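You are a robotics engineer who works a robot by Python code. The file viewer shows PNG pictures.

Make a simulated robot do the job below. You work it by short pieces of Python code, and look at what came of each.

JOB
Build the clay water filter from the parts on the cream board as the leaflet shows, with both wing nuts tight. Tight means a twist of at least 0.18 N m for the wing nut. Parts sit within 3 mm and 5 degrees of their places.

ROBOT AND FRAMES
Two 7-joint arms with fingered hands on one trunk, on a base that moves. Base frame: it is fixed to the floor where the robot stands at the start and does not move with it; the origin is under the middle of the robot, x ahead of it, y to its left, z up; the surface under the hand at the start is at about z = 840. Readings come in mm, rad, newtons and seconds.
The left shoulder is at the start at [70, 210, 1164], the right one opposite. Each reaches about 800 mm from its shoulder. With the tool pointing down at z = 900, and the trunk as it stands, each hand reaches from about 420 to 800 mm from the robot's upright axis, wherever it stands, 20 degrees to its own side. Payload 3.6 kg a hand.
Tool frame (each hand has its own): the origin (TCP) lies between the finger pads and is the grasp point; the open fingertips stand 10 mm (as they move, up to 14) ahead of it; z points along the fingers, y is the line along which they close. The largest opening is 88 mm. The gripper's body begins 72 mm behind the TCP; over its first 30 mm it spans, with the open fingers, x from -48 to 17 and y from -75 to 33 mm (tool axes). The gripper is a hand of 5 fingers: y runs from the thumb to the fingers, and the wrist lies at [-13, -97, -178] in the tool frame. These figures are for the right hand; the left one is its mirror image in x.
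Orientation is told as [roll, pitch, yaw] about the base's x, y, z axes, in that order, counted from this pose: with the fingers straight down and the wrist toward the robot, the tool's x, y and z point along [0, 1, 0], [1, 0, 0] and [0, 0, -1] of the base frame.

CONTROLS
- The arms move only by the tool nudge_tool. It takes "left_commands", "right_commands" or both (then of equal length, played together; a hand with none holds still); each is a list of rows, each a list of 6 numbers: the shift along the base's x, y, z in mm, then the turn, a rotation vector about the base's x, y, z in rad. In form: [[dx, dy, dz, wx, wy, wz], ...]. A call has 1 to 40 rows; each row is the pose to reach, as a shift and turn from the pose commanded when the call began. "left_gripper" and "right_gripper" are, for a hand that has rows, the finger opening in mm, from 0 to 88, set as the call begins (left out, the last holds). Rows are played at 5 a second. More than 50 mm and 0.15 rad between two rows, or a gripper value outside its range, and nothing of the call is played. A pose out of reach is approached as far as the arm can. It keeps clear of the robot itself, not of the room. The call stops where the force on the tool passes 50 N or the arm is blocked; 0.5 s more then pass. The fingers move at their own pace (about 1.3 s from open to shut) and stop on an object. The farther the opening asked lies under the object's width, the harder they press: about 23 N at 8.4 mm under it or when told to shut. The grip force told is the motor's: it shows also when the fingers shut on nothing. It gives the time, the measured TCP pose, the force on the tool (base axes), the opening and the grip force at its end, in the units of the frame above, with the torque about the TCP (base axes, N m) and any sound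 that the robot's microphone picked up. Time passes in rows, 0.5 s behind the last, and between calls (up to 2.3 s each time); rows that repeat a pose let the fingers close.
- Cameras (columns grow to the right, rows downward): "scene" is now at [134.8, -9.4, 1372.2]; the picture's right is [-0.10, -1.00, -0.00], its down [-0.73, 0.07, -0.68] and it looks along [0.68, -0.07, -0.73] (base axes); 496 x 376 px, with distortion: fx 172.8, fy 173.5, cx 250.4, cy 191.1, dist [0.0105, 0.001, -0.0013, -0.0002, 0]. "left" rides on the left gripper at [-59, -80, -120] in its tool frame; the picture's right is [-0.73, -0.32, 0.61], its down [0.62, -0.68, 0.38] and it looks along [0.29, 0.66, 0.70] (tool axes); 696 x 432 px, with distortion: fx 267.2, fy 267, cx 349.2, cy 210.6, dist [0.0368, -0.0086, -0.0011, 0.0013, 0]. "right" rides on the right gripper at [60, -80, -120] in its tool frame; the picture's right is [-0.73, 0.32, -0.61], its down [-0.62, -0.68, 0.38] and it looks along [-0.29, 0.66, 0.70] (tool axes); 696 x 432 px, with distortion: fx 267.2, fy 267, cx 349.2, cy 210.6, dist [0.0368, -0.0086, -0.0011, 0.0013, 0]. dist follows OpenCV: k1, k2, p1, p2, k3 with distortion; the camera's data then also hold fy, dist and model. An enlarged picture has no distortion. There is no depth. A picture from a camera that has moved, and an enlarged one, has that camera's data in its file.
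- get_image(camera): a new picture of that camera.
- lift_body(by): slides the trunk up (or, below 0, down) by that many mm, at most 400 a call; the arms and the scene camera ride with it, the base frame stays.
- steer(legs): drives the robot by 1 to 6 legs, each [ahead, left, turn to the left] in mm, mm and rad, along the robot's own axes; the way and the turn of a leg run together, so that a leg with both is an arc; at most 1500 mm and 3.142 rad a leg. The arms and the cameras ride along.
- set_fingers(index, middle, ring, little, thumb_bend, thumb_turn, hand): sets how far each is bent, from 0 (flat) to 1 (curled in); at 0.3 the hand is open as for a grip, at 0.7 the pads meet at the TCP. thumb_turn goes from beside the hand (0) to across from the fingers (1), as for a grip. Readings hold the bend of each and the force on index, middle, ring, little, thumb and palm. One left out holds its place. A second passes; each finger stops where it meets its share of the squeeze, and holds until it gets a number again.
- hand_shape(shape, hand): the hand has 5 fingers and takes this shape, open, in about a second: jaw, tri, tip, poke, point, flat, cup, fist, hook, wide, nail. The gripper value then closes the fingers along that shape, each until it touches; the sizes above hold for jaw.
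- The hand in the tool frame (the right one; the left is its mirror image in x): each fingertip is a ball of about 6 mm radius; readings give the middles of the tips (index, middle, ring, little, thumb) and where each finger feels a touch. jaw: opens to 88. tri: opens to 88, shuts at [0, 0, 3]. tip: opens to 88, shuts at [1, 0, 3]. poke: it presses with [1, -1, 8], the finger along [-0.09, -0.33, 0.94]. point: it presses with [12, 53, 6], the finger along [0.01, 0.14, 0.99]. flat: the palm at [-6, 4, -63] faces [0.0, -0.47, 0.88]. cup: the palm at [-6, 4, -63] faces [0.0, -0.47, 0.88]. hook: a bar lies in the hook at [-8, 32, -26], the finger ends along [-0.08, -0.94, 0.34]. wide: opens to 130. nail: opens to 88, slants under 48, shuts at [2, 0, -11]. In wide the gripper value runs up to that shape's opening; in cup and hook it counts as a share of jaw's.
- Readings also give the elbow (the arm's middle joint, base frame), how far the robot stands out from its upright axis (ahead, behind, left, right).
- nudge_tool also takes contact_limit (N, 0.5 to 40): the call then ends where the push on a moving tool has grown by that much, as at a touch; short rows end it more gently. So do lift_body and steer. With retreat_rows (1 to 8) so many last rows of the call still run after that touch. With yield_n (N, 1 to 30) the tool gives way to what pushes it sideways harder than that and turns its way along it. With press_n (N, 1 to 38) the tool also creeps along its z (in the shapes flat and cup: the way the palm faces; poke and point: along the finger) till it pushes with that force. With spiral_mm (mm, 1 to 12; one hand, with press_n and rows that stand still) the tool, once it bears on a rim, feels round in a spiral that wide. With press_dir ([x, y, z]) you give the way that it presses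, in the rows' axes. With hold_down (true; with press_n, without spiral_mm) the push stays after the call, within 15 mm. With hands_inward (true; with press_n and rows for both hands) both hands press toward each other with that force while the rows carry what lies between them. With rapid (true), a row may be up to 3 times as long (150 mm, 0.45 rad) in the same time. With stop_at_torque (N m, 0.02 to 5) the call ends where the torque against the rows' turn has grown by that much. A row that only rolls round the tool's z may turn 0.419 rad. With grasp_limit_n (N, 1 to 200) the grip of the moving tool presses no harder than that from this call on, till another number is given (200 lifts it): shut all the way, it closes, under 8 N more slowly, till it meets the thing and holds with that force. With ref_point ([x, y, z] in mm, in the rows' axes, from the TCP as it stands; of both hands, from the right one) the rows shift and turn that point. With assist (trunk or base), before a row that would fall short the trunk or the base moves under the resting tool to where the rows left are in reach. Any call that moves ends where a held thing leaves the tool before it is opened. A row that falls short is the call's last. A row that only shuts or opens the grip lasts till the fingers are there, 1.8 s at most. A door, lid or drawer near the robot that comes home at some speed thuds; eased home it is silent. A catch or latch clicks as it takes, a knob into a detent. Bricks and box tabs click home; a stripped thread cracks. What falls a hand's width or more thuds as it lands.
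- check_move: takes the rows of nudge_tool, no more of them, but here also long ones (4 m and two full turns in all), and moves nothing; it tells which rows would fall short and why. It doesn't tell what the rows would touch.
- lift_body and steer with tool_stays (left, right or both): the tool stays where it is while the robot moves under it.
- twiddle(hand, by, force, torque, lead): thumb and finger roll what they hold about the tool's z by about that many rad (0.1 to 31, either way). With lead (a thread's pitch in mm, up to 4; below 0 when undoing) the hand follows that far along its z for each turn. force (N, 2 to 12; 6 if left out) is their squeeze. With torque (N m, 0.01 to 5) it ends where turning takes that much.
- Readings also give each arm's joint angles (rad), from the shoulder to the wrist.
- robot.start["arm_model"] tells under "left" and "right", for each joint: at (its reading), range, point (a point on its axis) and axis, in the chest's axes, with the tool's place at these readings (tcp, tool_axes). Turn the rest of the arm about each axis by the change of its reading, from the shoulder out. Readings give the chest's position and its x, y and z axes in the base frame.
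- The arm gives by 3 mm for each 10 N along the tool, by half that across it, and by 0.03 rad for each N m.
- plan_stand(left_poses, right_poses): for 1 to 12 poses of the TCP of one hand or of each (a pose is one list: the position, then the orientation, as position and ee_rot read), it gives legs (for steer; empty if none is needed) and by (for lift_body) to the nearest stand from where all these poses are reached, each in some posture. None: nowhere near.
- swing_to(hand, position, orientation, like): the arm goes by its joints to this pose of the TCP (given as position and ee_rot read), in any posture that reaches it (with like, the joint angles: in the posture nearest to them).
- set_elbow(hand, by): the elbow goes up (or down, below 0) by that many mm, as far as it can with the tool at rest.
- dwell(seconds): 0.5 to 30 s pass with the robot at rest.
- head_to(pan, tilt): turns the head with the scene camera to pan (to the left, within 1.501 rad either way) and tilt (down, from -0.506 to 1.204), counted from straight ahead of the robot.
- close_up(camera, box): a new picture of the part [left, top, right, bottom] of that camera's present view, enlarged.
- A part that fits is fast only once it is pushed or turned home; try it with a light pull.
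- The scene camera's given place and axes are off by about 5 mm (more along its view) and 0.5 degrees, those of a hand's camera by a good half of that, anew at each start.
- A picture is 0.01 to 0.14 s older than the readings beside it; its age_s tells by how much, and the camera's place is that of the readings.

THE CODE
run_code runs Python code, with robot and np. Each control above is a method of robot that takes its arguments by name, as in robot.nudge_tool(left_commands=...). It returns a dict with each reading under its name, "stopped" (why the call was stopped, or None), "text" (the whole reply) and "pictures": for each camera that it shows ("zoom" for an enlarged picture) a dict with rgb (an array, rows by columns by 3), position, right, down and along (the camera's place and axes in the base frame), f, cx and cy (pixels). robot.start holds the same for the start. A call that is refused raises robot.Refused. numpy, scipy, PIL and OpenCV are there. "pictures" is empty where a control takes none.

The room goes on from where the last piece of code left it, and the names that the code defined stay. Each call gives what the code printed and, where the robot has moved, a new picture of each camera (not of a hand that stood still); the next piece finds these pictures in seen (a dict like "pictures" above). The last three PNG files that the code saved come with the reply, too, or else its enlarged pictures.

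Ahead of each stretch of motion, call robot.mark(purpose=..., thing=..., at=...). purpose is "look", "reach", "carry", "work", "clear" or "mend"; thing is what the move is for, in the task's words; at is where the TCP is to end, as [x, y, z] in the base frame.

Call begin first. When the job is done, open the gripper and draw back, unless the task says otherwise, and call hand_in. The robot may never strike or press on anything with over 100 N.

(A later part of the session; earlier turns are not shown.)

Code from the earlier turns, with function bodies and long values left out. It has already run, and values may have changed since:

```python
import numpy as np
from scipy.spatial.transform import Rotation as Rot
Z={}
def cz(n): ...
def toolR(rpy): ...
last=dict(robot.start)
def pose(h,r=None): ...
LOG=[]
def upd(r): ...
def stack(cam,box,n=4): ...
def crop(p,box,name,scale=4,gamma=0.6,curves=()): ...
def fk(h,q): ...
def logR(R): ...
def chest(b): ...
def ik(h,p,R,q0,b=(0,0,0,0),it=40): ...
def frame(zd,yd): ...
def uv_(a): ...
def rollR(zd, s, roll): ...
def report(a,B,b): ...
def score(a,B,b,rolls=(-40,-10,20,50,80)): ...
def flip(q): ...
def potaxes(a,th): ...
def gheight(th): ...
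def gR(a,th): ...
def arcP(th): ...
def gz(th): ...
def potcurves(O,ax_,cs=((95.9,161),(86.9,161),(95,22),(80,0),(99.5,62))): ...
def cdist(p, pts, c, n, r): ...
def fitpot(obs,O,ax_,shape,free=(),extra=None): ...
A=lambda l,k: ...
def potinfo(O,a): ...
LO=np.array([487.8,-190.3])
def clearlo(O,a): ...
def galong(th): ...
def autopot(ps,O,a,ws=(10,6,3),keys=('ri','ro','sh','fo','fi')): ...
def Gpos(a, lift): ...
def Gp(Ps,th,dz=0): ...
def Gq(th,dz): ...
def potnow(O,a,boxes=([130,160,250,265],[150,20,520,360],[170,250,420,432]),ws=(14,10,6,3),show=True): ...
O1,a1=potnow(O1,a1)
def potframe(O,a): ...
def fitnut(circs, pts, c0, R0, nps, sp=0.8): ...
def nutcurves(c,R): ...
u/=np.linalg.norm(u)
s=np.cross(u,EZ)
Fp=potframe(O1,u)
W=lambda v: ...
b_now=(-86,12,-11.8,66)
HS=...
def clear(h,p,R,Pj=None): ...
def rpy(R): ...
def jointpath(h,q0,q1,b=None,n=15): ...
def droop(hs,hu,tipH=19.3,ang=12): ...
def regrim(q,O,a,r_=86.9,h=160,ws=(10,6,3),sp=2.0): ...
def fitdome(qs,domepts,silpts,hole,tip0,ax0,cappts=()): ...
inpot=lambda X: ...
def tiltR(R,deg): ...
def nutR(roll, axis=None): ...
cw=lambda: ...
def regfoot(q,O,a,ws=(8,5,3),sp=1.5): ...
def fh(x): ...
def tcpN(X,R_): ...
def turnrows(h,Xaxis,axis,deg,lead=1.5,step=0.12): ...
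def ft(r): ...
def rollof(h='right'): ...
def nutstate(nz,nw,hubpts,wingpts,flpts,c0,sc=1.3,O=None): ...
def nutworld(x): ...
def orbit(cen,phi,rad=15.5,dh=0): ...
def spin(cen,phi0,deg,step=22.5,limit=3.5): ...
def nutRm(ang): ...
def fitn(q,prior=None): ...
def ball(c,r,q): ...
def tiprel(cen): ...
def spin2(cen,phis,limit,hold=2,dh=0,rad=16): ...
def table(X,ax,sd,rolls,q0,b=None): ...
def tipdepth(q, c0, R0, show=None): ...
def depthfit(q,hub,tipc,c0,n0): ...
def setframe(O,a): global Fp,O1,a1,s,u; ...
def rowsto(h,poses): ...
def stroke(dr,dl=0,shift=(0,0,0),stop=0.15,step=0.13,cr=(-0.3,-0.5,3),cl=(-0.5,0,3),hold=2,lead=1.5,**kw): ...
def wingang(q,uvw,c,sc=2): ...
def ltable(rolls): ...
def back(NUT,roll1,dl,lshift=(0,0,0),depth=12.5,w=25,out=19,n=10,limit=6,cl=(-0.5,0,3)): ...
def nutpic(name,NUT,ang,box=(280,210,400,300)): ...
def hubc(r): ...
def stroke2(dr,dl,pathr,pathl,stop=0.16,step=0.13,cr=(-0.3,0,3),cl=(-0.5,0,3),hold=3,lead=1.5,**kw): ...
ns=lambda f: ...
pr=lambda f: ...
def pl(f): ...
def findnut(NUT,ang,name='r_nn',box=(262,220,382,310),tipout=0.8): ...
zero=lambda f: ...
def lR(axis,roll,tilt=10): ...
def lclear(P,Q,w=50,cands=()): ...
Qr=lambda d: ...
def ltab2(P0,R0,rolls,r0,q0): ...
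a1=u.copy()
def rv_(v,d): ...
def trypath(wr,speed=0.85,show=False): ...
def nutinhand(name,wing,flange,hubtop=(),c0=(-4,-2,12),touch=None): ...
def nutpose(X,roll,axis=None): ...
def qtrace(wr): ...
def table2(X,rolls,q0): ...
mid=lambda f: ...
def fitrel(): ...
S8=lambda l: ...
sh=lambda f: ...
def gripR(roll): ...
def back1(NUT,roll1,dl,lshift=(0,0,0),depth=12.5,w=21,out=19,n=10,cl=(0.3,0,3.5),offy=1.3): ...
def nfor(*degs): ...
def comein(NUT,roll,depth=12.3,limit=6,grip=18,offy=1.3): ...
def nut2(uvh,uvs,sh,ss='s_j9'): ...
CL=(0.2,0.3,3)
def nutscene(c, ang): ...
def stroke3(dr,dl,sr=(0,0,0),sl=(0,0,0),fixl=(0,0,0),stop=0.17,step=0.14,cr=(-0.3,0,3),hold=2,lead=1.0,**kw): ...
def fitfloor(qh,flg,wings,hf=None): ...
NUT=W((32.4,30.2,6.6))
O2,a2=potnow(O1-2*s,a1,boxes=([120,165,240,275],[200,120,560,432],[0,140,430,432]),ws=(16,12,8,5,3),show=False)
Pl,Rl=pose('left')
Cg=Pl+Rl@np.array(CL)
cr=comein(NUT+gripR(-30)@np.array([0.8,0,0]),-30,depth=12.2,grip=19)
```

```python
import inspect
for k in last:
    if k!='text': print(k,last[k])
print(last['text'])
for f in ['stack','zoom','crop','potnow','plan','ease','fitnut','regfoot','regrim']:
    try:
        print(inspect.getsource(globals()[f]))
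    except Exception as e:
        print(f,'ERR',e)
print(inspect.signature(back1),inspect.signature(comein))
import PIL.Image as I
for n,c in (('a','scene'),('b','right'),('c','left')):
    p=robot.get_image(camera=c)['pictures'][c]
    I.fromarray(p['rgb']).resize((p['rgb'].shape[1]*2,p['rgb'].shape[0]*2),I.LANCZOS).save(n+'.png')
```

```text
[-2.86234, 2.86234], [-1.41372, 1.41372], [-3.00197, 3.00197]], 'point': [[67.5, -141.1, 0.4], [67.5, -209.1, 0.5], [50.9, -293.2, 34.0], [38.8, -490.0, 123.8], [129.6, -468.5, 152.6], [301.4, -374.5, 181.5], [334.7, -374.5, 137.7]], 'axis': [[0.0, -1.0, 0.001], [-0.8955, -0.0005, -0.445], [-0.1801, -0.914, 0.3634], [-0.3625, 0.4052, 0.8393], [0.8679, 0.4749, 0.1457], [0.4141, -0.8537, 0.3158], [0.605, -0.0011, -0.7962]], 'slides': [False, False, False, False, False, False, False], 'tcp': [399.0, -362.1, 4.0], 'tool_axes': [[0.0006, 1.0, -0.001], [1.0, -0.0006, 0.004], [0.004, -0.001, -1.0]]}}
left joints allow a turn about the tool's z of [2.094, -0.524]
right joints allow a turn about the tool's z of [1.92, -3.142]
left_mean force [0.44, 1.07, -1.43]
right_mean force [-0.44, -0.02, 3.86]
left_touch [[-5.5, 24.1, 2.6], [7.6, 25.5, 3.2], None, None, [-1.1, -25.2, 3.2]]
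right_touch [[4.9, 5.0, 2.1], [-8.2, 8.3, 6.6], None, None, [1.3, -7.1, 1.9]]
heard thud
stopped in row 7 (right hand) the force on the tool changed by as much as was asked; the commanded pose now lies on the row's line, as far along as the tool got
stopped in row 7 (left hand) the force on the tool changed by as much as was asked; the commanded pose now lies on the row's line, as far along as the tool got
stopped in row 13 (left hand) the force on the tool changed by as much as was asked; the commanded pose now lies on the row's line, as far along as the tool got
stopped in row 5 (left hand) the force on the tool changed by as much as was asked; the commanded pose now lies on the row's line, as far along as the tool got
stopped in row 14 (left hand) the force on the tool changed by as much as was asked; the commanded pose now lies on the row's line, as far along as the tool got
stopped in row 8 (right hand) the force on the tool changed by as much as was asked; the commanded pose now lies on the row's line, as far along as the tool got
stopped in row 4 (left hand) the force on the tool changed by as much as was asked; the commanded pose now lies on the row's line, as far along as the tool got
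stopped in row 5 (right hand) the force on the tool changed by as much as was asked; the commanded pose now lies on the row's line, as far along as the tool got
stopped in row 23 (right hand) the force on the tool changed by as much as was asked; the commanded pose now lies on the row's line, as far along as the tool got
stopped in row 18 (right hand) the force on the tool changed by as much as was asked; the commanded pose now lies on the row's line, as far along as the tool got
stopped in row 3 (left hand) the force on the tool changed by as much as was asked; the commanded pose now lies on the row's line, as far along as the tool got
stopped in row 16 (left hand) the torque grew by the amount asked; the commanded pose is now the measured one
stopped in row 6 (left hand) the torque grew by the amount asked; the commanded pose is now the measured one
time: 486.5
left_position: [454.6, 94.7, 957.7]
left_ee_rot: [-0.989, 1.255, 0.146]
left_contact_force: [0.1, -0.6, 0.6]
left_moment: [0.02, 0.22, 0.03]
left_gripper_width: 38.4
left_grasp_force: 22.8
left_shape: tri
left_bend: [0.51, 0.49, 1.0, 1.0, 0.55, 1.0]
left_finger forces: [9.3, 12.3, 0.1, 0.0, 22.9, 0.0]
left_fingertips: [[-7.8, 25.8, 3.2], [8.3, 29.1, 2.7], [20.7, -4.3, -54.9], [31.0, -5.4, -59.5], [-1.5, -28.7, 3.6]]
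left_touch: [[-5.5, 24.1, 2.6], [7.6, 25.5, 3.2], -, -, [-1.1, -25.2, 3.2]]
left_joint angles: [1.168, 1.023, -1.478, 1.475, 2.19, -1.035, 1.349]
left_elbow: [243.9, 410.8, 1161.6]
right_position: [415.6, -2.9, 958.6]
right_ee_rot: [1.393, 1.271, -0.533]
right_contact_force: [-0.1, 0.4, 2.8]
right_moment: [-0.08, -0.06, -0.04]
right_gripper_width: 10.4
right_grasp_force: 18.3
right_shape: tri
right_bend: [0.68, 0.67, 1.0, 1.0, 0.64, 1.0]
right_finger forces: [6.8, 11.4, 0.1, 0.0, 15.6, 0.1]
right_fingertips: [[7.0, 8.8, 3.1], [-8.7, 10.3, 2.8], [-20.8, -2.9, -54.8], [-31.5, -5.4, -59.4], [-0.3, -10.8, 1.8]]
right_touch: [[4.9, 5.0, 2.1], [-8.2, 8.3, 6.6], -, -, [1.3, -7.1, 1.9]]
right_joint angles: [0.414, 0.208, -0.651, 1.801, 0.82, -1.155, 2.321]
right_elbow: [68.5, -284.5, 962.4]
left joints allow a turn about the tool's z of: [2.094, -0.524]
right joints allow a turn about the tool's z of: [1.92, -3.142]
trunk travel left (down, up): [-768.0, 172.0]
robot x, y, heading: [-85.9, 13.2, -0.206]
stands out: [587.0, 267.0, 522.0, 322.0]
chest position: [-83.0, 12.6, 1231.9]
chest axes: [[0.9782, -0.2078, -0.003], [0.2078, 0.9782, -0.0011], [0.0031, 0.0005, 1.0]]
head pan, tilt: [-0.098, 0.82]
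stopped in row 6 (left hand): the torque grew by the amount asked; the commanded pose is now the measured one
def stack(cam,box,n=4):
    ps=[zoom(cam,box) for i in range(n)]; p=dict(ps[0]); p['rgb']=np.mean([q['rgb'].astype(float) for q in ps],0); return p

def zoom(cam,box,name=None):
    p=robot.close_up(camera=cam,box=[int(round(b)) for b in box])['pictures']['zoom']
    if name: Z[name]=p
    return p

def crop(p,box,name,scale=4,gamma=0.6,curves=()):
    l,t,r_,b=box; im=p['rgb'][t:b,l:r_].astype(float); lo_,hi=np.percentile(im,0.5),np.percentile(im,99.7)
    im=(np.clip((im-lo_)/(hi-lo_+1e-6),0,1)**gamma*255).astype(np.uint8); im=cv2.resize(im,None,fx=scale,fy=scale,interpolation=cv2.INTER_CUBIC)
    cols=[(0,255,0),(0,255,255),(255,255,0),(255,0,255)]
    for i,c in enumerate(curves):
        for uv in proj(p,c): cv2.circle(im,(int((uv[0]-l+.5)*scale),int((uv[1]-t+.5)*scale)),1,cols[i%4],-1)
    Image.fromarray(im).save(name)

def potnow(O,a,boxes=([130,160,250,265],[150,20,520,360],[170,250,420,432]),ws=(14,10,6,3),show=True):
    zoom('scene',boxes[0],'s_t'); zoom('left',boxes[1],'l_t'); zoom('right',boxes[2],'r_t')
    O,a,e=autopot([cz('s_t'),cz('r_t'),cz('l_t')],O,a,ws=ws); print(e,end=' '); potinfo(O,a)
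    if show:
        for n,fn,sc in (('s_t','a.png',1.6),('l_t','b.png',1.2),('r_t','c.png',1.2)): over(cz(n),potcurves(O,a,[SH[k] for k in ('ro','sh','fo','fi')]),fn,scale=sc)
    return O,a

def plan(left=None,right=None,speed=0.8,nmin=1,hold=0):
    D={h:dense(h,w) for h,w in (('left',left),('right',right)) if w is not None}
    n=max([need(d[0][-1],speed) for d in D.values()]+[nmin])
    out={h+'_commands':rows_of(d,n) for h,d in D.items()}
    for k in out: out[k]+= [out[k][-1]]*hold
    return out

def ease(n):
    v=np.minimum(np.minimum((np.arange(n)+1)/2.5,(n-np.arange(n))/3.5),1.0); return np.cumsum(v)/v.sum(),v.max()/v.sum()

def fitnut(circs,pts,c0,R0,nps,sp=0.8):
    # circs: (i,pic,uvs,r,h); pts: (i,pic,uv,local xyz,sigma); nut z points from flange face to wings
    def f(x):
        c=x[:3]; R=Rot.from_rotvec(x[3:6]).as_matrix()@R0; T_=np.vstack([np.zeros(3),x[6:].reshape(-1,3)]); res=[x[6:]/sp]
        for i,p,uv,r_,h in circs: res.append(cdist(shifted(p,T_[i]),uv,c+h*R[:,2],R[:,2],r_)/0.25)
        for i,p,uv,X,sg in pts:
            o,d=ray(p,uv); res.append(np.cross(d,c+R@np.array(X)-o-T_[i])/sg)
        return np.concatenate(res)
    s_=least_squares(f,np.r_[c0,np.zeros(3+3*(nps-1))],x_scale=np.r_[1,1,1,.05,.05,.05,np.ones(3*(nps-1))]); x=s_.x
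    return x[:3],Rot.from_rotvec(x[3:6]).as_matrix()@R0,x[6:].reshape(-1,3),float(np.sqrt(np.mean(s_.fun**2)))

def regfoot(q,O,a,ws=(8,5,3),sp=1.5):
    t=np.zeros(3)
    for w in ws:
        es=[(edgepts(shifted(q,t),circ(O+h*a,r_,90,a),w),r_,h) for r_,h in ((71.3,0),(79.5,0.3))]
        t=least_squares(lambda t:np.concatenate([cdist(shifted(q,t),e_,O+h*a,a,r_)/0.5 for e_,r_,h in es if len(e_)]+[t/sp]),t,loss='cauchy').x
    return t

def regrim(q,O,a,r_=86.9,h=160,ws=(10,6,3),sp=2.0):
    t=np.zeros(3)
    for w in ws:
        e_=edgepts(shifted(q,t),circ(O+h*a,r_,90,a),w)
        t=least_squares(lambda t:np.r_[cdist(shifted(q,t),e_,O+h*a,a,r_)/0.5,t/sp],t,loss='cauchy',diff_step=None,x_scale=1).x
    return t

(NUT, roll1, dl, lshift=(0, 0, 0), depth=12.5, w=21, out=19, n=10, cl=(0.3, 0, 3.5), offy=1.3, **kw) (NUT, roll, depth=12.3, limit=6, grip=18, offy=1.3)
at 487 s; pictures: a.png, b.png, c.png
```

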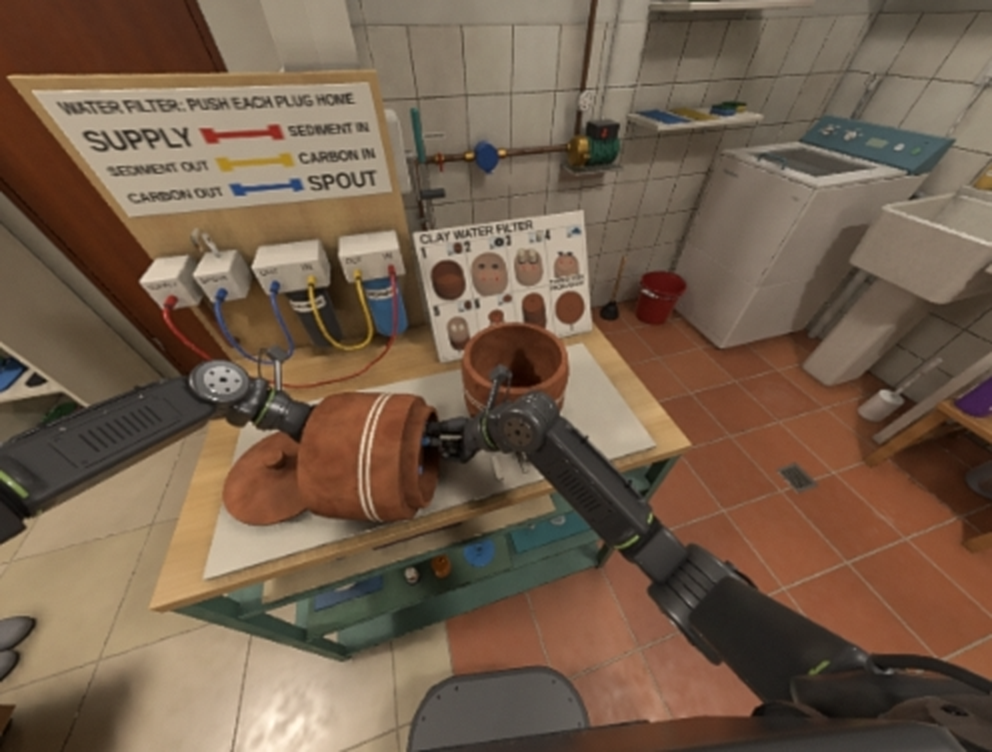

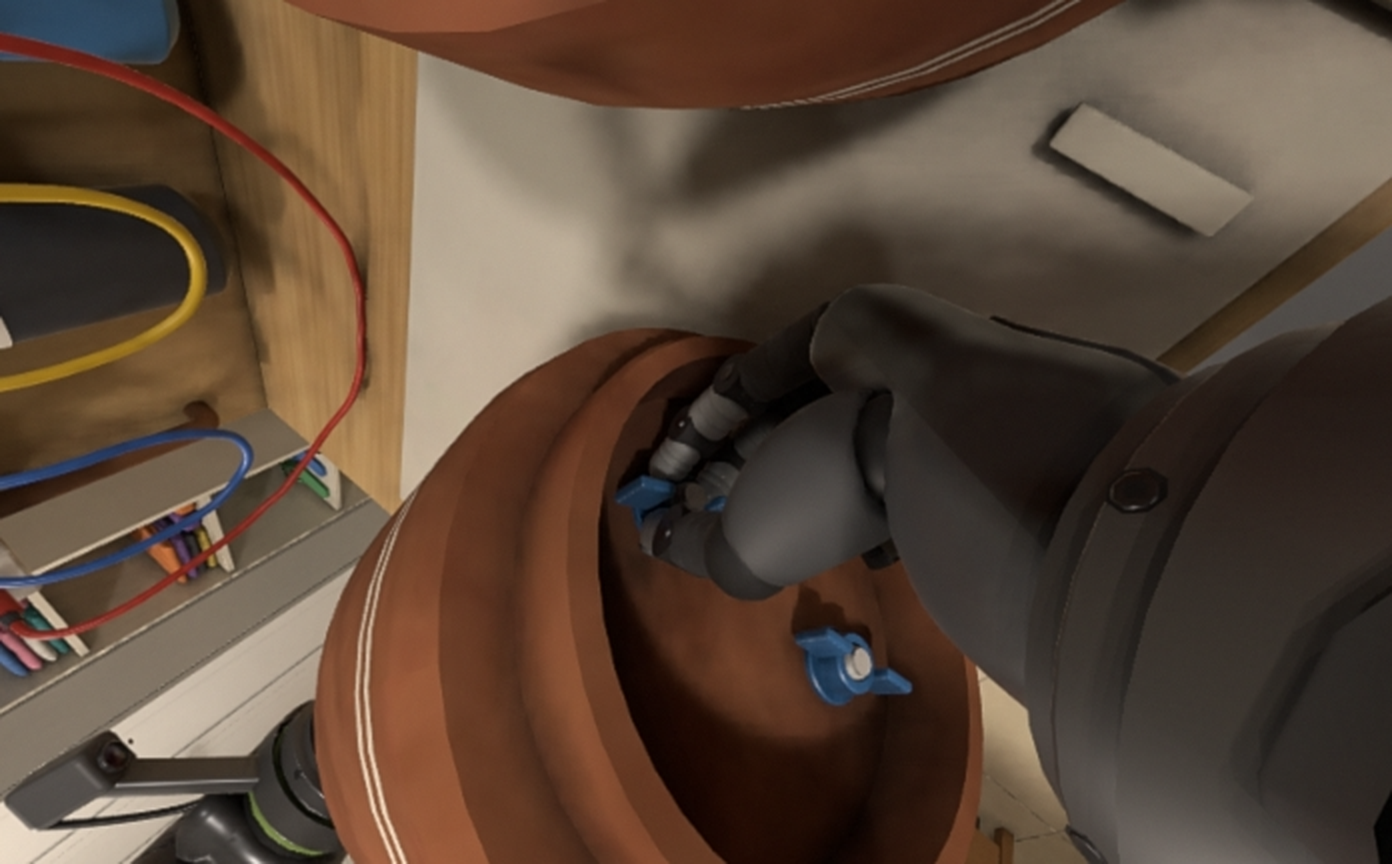

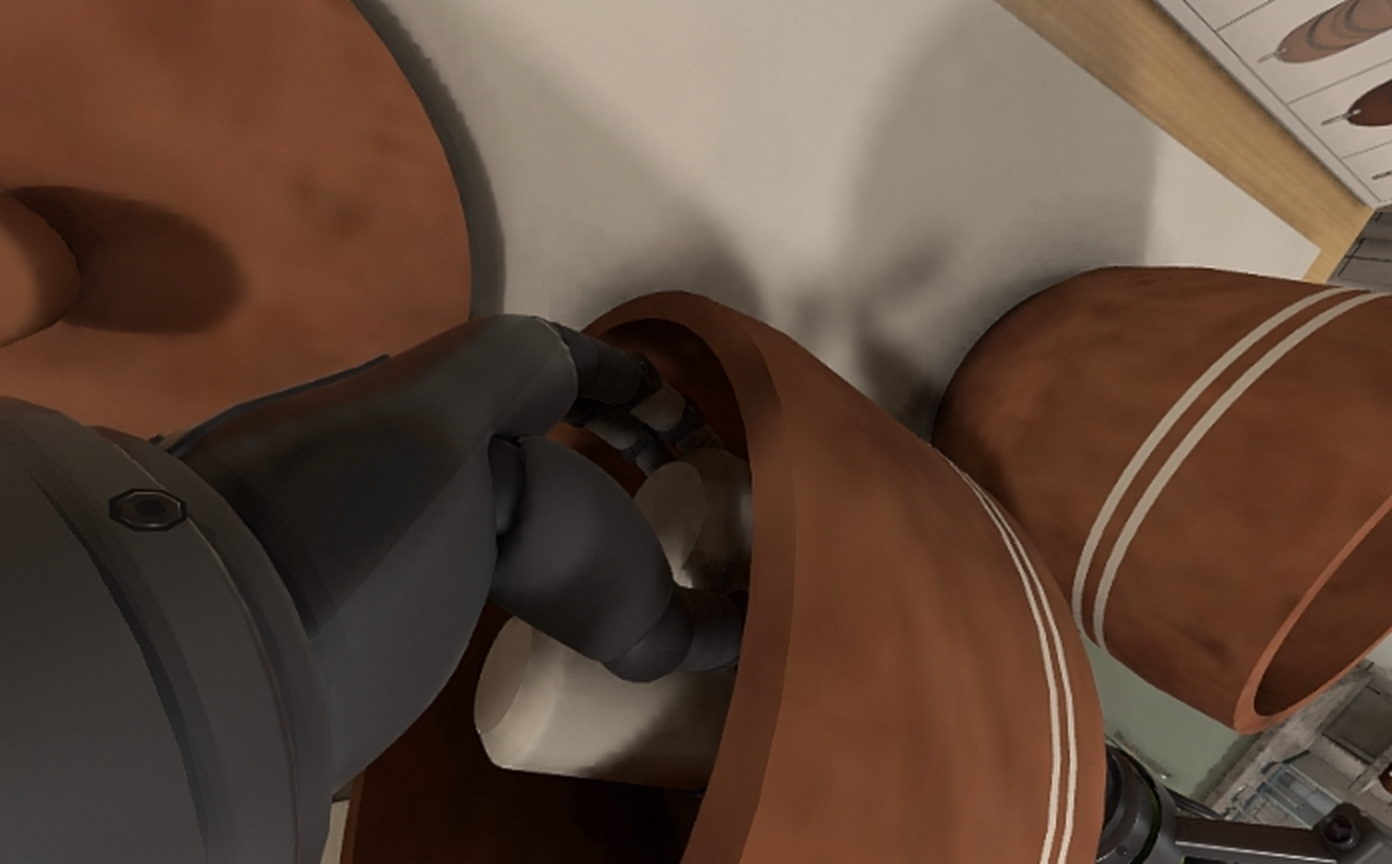

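```python
def rl(r,h):
    R=toolR(*r[h+'_ee_rot']) if False else None
for r in LOG[-22:]:
    try:
        print(r['time'],'L M',(np.array(r['left_moment'])@Fp).round(2),'F',(np.array(r['left_contact_force'])@Fp).round(1),' R M',(np.array(r['right_moment'])@Fp).round(2),'F',(np.array(r['right_contact_force'])@Fp).round(1),'w',r['right_gripper_width'],str(r.get('stopped'))[:40])
    except Exception as e: print(e)
q=stack('right',(270,200,470,370),3)
crop(q,(0,0,q['rgb'].shape[1],q['rgb'].shape[0]),'a.png',scale=2,gamma=0.6)
q=stack('scene',(190,200,250,250),3)
crop(q,(0,0,q['rgb'].shape[1],q['rgb'].shape[0]),'b.png',scale=2,gamma=0.6)
q=stack('left',(220,180,420,400),3)
crop(q,(0,0,q['rgb'].shape[1],q['rgb'].shape[0]),'c.png',scale=2,gamma=0.6)
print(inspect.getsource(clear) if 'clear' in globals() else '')
```

```text
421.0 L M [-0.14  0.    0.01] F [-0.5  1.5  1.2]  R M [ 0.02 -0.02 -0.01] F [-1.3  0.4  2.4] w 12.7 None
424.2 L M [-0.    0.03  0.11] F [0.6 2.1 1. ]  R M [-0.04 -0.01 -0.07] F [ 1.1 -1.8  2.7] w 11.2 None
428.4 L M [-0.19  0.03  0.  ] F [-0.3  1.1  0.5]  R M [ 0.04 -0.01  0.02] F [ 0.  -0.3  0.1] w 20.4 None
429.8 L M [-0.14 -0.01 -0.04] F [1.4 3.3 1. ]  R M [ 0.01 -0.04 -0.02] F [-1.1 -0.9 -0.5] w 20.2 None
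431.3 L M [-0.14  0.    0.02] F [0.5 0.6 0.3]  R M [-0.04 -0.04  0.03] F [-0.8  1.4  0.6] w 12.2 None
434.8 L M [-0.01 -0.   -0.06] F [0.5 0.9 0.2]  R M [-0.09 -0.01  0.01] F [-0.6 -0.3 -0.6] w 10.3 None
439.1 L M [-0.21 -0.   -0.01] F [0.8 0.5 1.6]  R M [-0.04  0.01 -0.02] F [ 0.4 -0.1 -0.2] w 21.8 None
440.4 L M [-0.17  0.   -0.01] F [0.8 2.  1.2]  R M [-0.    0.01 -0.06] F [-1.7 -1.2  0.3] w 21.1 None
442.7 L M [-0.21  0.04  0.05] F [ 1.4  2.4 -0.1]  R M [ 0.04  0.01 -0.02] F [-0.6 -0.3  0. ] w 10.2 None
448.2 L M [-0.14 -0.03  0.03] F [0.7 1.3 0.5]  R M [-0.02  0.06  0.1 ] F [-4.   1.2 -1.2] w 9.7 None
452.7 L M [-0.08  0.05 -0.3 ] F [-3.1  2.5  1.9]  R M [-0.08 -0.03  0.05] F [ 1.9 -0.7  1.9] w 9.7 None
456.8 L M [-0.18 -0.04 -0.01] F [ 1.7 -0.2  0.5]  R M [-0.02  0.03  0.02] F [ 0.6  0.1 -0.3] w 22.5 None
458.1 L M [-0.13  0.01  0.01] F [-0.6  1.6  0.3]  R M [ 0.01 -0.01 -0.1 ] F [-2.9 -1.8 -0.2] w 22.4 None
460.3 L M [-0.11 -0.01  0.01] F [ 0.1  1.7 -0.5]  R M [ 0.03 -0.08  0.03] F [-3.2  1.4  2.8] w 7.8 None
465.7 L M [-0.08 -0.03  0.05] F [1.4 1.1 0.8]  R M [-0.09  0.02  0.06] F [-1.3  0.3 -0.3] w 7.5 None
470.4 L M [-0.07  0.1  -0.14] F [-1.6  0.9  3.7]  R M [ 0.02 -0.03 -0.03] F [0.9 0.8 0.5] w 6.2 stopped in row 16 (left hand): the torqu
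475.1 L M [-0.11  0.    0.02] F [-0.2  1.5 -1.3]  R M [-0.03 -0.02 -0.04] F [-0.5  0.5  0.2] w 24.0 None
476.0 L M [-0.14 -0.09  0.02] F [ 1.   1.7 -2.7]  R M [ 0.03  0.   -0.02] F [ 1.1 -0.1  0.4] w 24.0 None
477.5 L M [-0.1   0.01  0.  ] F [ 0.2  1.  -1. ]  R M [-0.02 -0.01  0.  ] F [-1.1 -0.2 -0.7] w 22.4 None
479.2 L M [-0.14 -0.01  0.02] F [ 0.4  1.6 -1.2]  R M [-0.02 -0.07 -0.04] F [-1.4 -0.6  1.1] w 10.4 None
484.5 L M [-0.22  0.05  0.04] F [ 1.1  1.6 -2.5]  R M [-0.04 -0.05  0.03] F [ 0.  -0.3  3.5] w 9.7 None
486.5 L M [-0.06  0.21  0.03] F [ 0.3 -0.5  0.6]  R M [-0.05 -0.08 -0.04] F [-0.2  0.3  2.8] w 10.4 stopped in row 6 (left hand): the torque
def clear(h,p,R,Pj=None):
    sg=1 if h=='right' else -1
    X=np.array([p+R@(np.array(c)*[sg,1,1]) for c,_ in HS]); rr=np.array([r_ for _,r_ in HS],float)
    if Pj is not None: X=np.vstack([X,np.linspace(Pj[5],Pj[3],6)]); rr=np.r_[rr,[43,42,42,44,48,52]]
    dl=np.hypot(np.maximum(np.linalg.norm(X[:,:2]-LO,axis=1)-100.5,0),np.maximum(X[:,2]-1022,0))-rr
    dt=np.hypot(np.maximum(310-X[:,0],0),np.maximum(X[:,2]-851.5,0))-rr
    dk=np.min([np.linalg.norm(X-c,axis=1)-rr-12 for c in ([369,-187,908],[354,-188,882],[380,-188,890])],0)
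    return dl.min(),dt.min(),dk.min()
at 487 s; pictures: a.png, b.png, c.png
```

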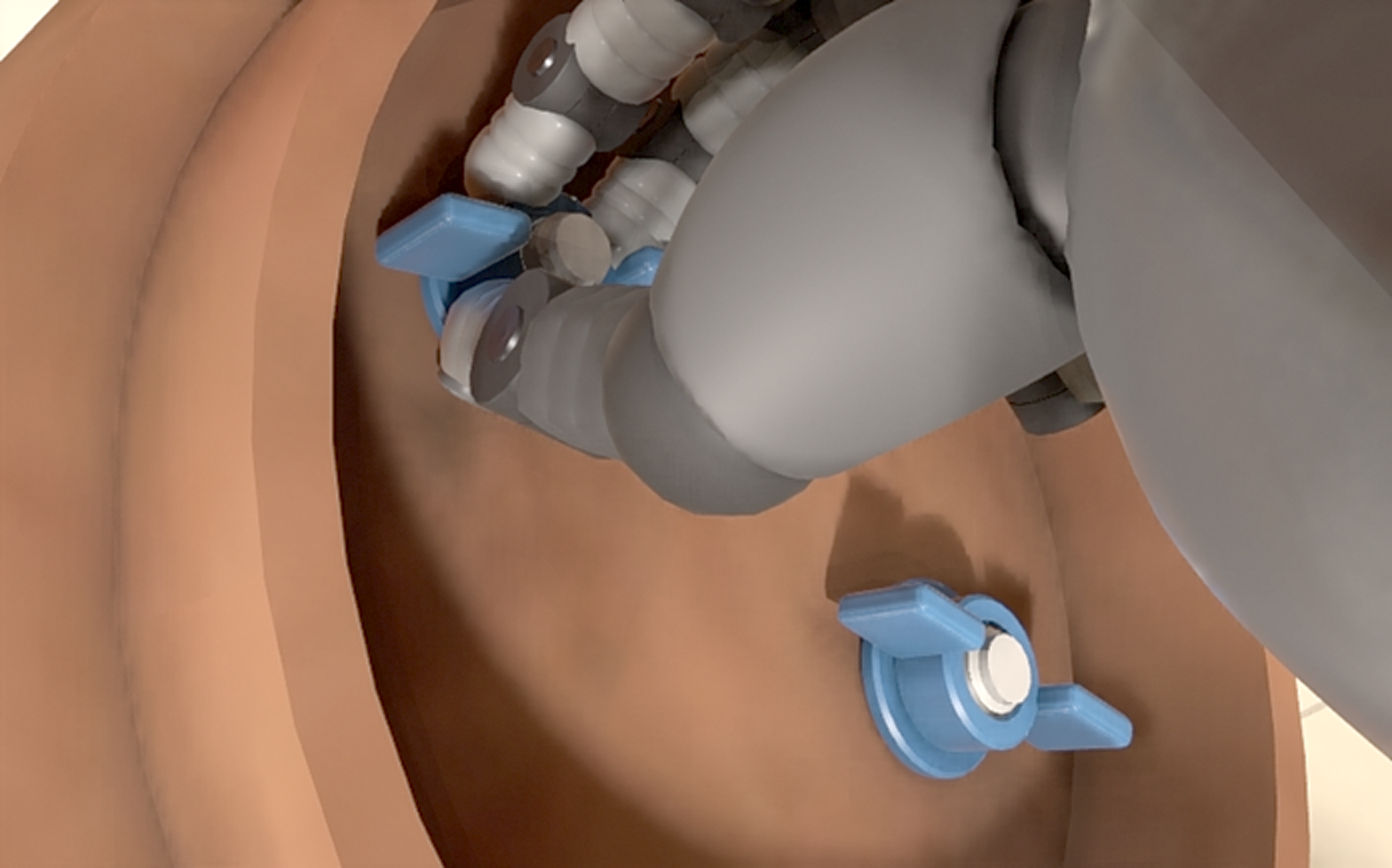

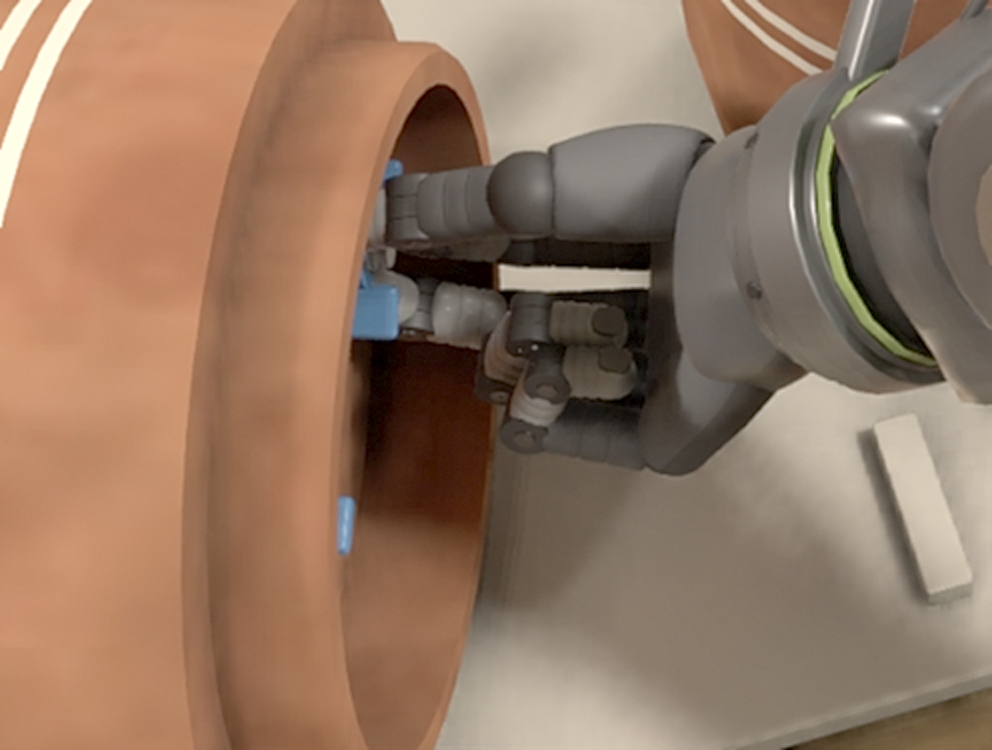

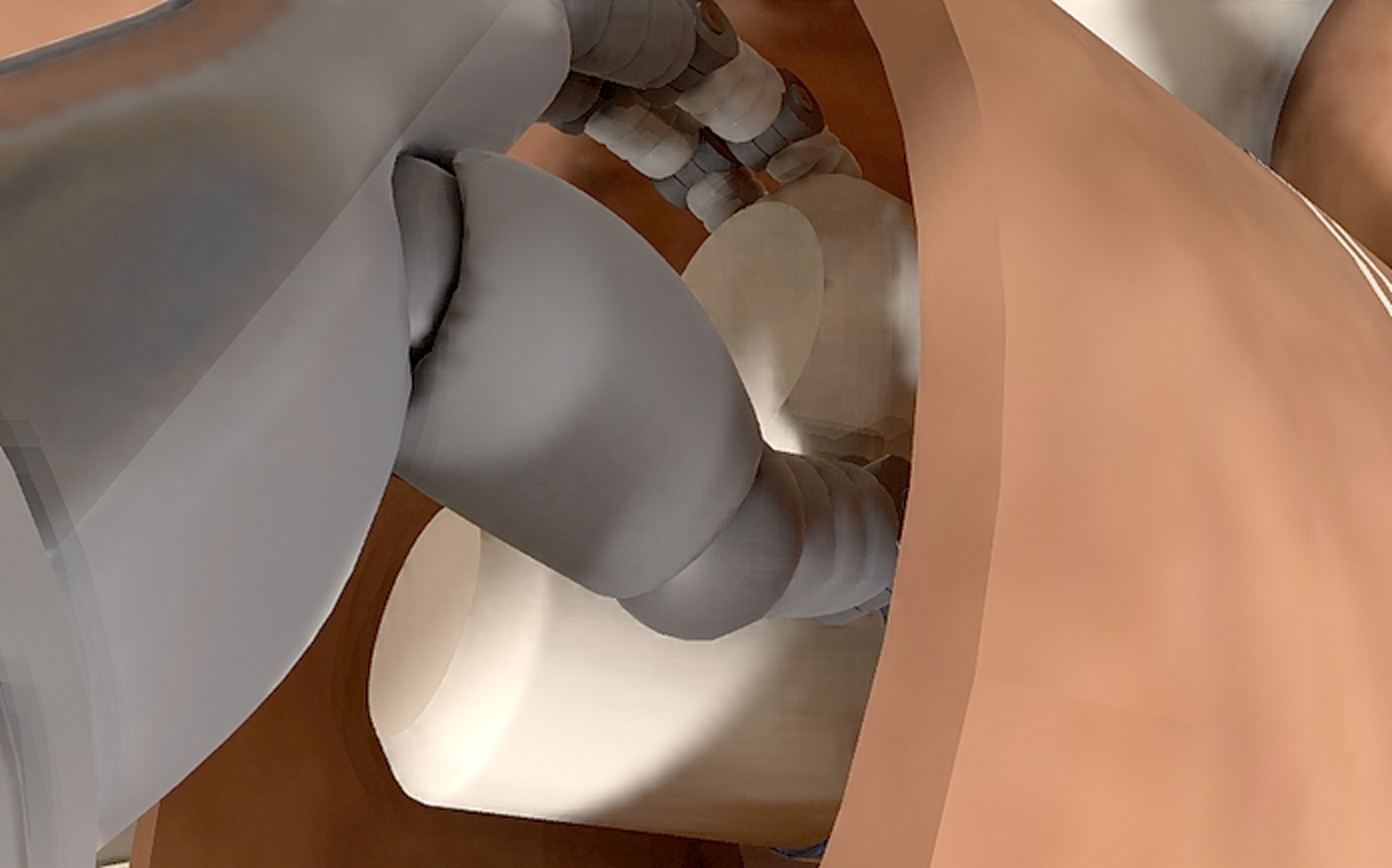

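```python
robot.mark(purpose='work',thing='wing nut',at=[round(float(v)) for v in pose('right')[0]])
r=stroke3(4,36,stop=0.14,step=0.05,lead=0,hold=2)
print(r['right_fingertips'],r['right_touch'])
q=stack('right',(270,200,470,370),3)
crop(q,(0,0,q['rgb'].shape[1],q['rgb'].shape[0]),'a.png',scale=2,gamma=0.6)
```

```text
STOPPED: stopped in row 4 (left hand): the torque grew by the amount asked; the commanded pose is now the measured one
left pos [454.4, 95.1, 959.0] rpy [-63.   67.2   2.4] F [1.1, 0.6, 0.9] M [0.01, 0.28, 0.02] w 38.6 g 22.6 ff [9.2, 12.7, 0.1, 0.0, 22.6, 0.1]
right pos [415.7, -2.6, 958.8] rpy [ 78.2  73.5 -32.1] F [-0.4, 0.1, 1.1] M [-0.05, -0.04, 0.02] w 10.5 g 19.1 ff [7.3, 11.9, 0.0, 0.0, 15.5, 0.1]
  | left_touch: [[-6.1, 22.4, 2.6], [8.0, 26.2, 3.3], -, -, [0.5, -25.2, 2.8]] / right_touch: [[5.4, 5.8, 3.0], [-7.8, 8.1, 6.7], -, -, [1.3, -7.1, 1.5]]
left F(s,u,up) [0.8 0.9 0.9] M [-0.09  0.27  0.02]  right F(s,u,up) [-0.4 -0.   1.1] M [-0.03 -0.05  0.02]  
rolls 73.8 68.8 [36.175 19.48   8.195] [ 39.114 124.525   8.395]
[[7.9, 10.0, 3.0], [-8.7, 10.3, 2.8], [-20.8, -2.9, -54.8], [-31.5, -5.4, -59.4], [0.0, -11.3, 0.7]] [[5.4, 5.8, 3.0], [-7.8, 8.1, 6.7], None, None, [1.3, -7.1, 1.5]]
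at 488 s; pictures: scene, left, a.png
```

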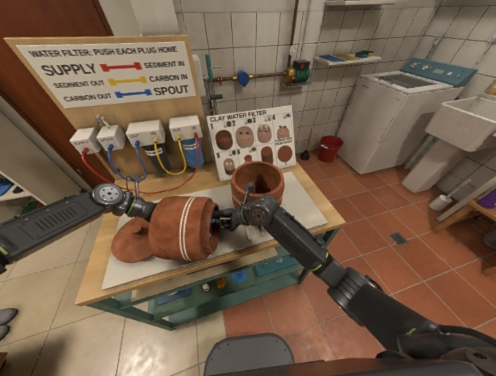

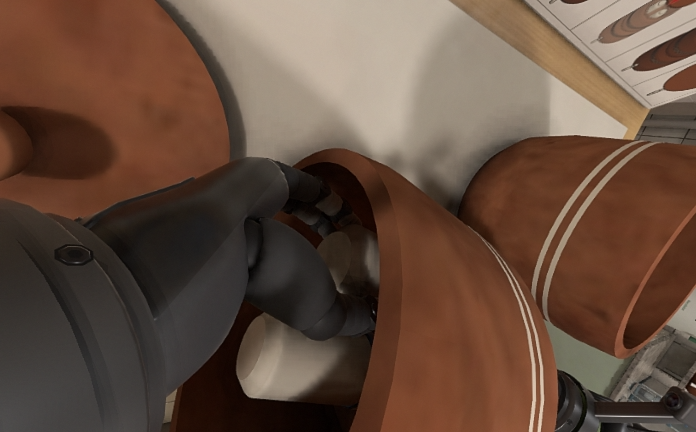

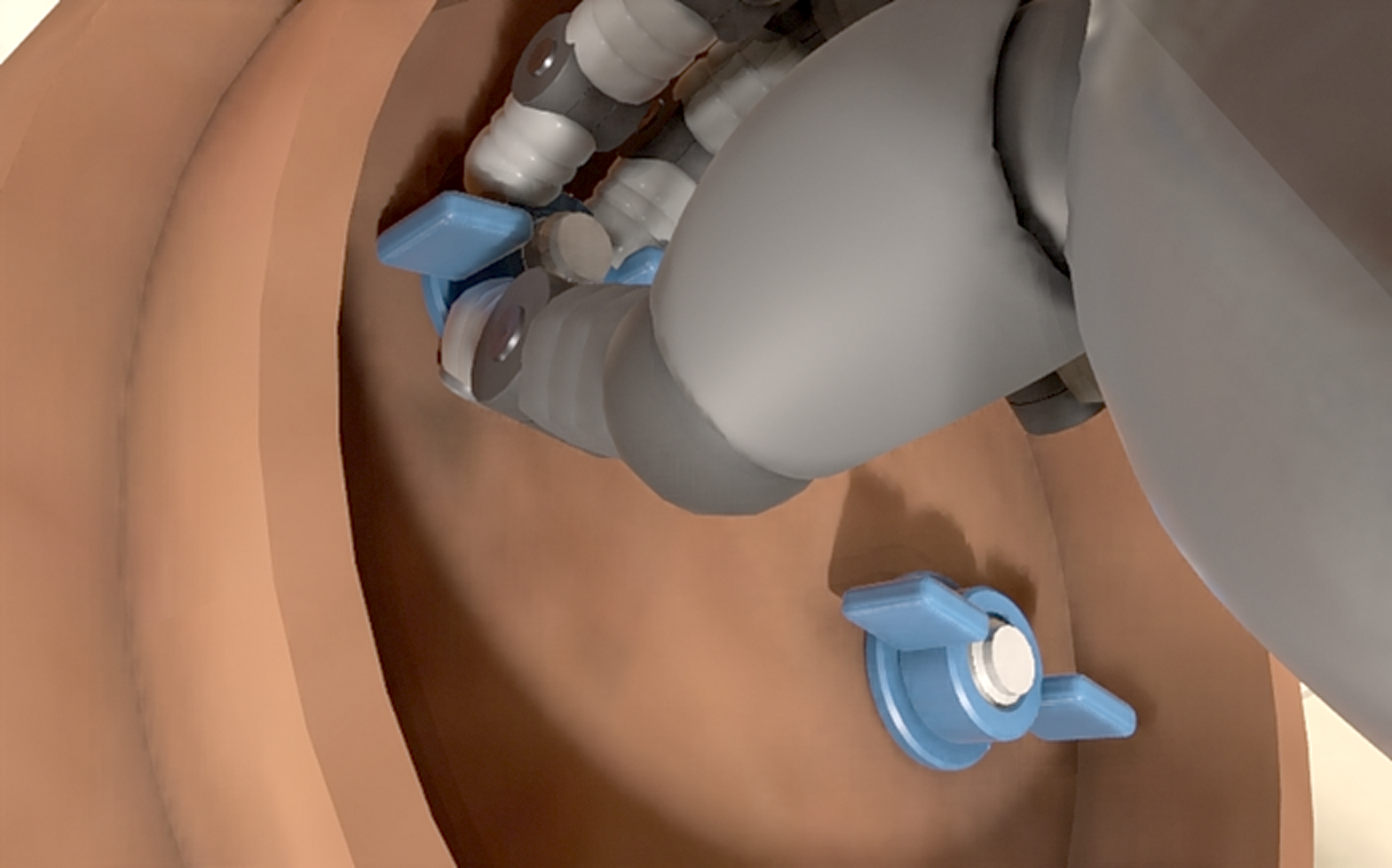

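```python
P,R=pose('right'); r0=rollof(); X=P+R@np.array([-0.3,0,3])
for seq in (range(74,150,8),range(66,-130,-12)):
    q_=np.array(last['right_joint angles'])
    for ro in seq:
        Q=Rot.from_rotvec(u*np.radians(ro-r0)).as_matrix(); p=X+Q@(P-X)
        q_,err,mg,j,Pj=ik('right',p,Q@R,q_,b_now)
        pts=np.array([p+Q@R@np.array(c) for c,_ in HS]); rr=np.array([x for _,x in HS])
        dl=np.hypot(np.maximum(np.linalg.norm(pts[:,:2]-LO,axis=1)-100.5,0),np.maximum(pts[:,2]-1022,0))-rr
        print(ro,round(err,1),round(mg,2),j,np.round(clear('right',p,Q@R,Pj)),'worst',dl.argmin(),pts[dl.argmin()].round(),q_.round(2))
O_,a_=potnow(O1,u,boxes=([120,165,240,275],[200,120,560,432],[150,140,500,432]),ws=(8,5,3))
```

```text
74 0.0 0.45 5 [28. 70. 90.] worst 15 [ 407. -129. 1067.] [ 0.62  0.39 -0.93  1.79  0.94 -0.96  2.53]
82 0.0 0.41 6 [21. 70. 90.] worst 12 [ 355. -109. 1020.] [ 0.71  0.42 -1.    1.75  1.1  -0.96  2.59]
90 0.0 0.37 6 [12. 71. 90.] worst 12 [ 363. -112. 1022.] [ 0.79  0.44 -1.07  1.69  1.28 -0.94  2.63]
98 0.0 0.36 6 [ 4. 70. 89.] worst 12 [ 371. -115. 1023.] [ 0.9   0.46 -1.19  1.63  1.49 -0.9   2.65]
106 0.0 0.38 6 [-7. 70. 88.] worst 15 [ 456. -146. 1032.] [ 1.04  0.47 -1.36  1.56  1.75 -0.84  2.62]
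114 0.0 0.46 6 [-17.  70.  86.] worst 15 [ 465. -150. 1019.] [ 1.16  0.46 -1.51  1.49  2.04 -0.81  2.55]
122 0.0 0.51 6 [-22.  71.  84.] worst 12 [ 396. -124. 1019.] [ 1.2   0.44 -1.59  1.41  2.25 -0.85  2.49]
130 0.0 0.47 5 [-30.  72.  81.] worst 12 [ 404. -126. 1015.] [ 1.19  0.41 -1.57  1.32  2.36 -0.95  2.49]
138 0.0 0.36 5 [-35.  74.  78.] worst 12 [ 411. -129. 1010.] [ 1.16  0.37 -1.53  1.24  2.43 -1.05  2.52]
146 0.0 0.26 5 [-37.  76.  74.] worst 14 [ 434. -192. 1029.] [ 1.14  0.34 -1.51  1.15  2.5  -1.15  2.56]
66 0.0 0.48 5 [34. 68. 90.] worst 15 [ 393. -123. 1071.] [ 0.54  0.37 -0.88  1.83  0.8  -0.94  2.46]
54 0.0 0.57 5 [34. 64. 88.] worst 4 [409. -67. 951.] [ 0.48  0.37 -0.89  1.86  0.61 -0.84  2.4 ]
42 0.0 0.64 3 [33. 62. 85.] worst 4 [410. -68. 954.] [ 0.41  0.36 -0.88  1.88  0.43 -0.72  2.32]
30 0.0 0.65 3 [33. 59. 81.] worst 4 [411. -68. 958.] [ 0.35  0.35 -0.87  1.86  0.25 -0.59  2.24]
18 0.0 0.69 3 [33. 59. 76.] worst 4 [411. -68. 962.] [ 0.29  0.32 -0.84  1.83  0.08 -0.42  2.17]
6 0.0 0.69 1 [34. 59. 70.] worst 4 [410. -68. 965.] [ 0.23  0.29 -0.8   1.77 -0.1  -0.24  2.11]
-6 0.0 0.63 1 [34. 53. 64.] worst 5 [410. -68. 949.] [ 0.17  0.23 -0.73  1.69 -0.25 -0.04  2.02]
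-18 0.0 0.56 1 [31. 34. 57.] worst 6 [416. -68. 929.] [ 0.13  0.16 -0.65  1.6  -0.34  0.19  1.89]
-30 0.0 0.51 1 [26. 12. 42.] worst 6 [421. -69. 934.] [ 0.14  0.11 -0.6   1.49 -0.35  0.41  1.7 ]
-42 0.0 0.5 1 [ 22. -10.  26.] worst 9 [400. -82. 930.] [ 0.19  0.09 -0.6   1.37 -0.29  0.61  1.5 ]
-54 0.0 0.5 1 [ 18. -30.  11.] worst 9 [405. -84. 933.] [ 0.27  0.1  -0.65  1.24 -0.21  0.81  1.3 ]
-66 0.0 0.42 5 [ 13. -39.  -3.] worst 9 [410. -85. 937.] [ 0.37  0.11 -0.74  1.1  -0.13  0.99  1.11]
-78 0.0 0.24 5 [  1. -43. -13.] worst 14 [ 347. -160.  851.] [ 0.5   0.12 -0.88  0.95 -0.03  1.17  0.92]
-90 0.0 0.07 5 [-22. -43. -19.] worst 14 [ 368. -168.  851.] [ 0.61  0.11 -1.    0.8   0.01  1.34  0.76]
-102 0.0 -0.09 5 [-43. -39. -40.] worst 14 [ 389. -176.  856.] [ 0.7   0.07 -1.08  0.65  0.    1.5   0.61]
-114 0.0 -0.23 5 [-43. -29. -39.] worst 14 [ 408. -183.  865.] [ 0.8   0.02 -1.18  0.49  0.    1.64  0.45]
-126 29.1 -0.3 5 [-43. -17. -43.] worst 14 [ 425. -189.  879.] [ 0.88 -0.04 -1.29  0.33 -0.    1.71  0.28]
0.61 tilt 90.3 a 19.8 low 849.9 O [372.876  -6.69  950.145]
at 488 s; pictures: a.png, b.png, c.png
```

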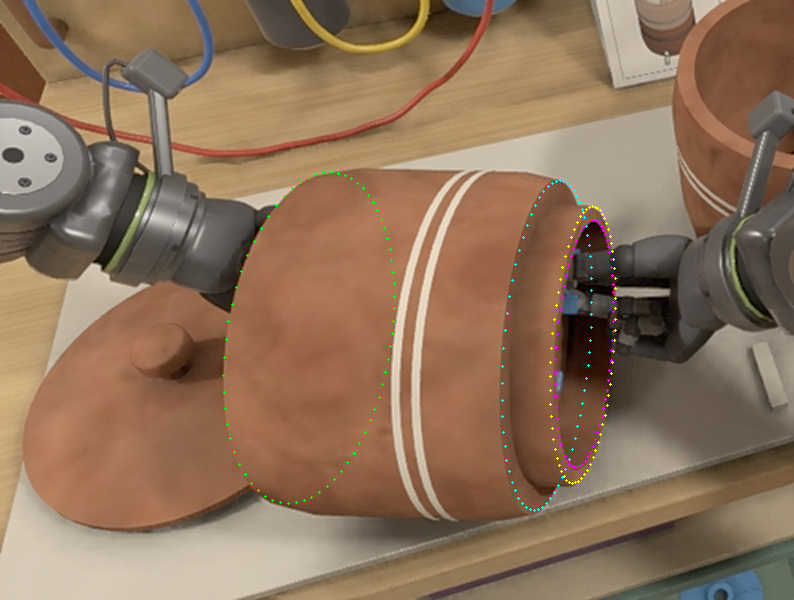

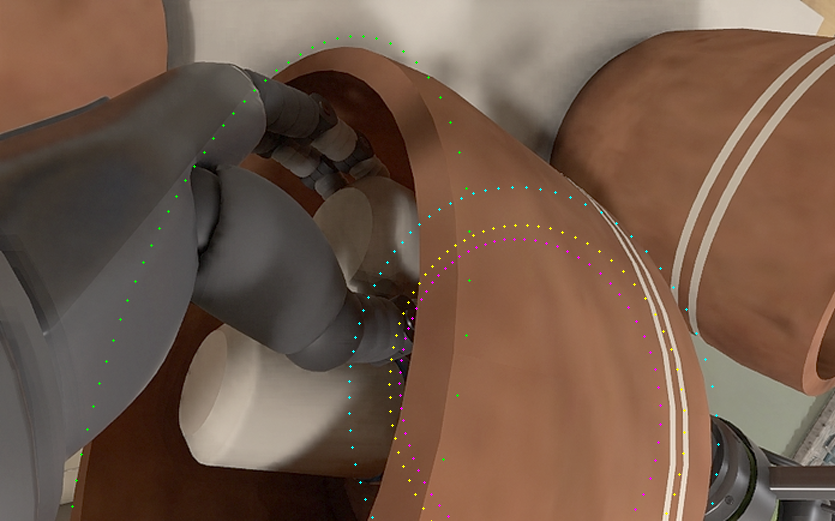

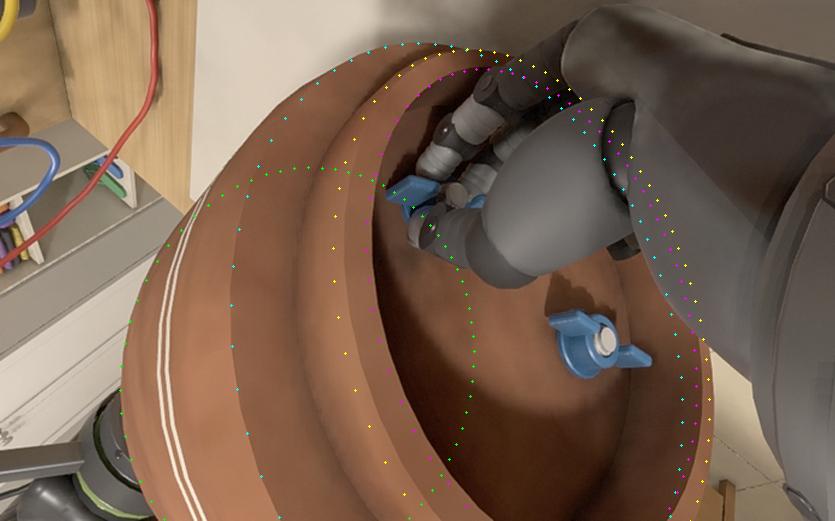

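```python
robot.mark(purpose='work',thing='wing nut',at=[round(float(v)) for v in pose('right')[0]])
r=stroke3(17,0,stop=0.22,step=0.05,lead=0,hold=2)
print(r['right_fingertips'],r['right_touch'])
q=stack('right',(270,200,470,370),3)
crop(q,(0,0,q['rgb'].shape[1],q['rgb'].shape[0]),'a.png',scale=2,gamma=0.6)
q=stack('scene',(220,170,300,230),3)
crop(q,(0,0,q['rgb'].shape[1],q['rgb'].shape[0]),'b.png',scale=2,gamma=0.6)
```

```text
left pos [454.3, 95.1, 959.3] rpy [-62.9  67.2   2.6] F [2.2, -0.8, 0.6] M [0.0, 0.24, 0.02] w 38.6 g 22.6 ff [9.2, 14.0, 0.1, 0.0, 23.3, 0.0]
right pos [415.5, -2.7, 958.7] rpy [  -8.    86.3 -117.7] F [-1.2, -1.8, 1.6] M [-0.14, -0.08, 0.05] w 9.6 g 19.6 ff [12.0, 25.0, 0.0, 0.0, 18.2, 0.1]
  | left_touch: [[-5.5, 23.2, 3.4], [6.9, 26.3, 3.2], -, -, [1.9, -25.1, 2.6]] / right_touch: [[5.4, 6.5, 2.2], [-4.9, 9.3, 8.2], -, -, [-0.8, -6.8, 2.3]]
left F(s,u,up) [2.3 0.  0.6] M [-0.08  0.23  0.02]  right F(s,u,up) [-0.5 -2.1  1.6] M [-0.1  -0.12  0.05]  
rolls 90.5 68.8 [36.021 19.318  8.095] [ 39.02  124.491   8.695]
[[8.2, 7.6, 3.5], [-5.6, 11.9, 2.9], [-20.8, -2.9, -54.8], [-31.5, -5.4, -59.4], [-1.9, -11.4, 1.2]] [[5.4, 6.5, 2.2], [-4.9, 9.3, 8.2], None, None, [-0.8, -6.8, 2.3]]
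at 490 s; pictures: scene, right, a.png, b.png
```

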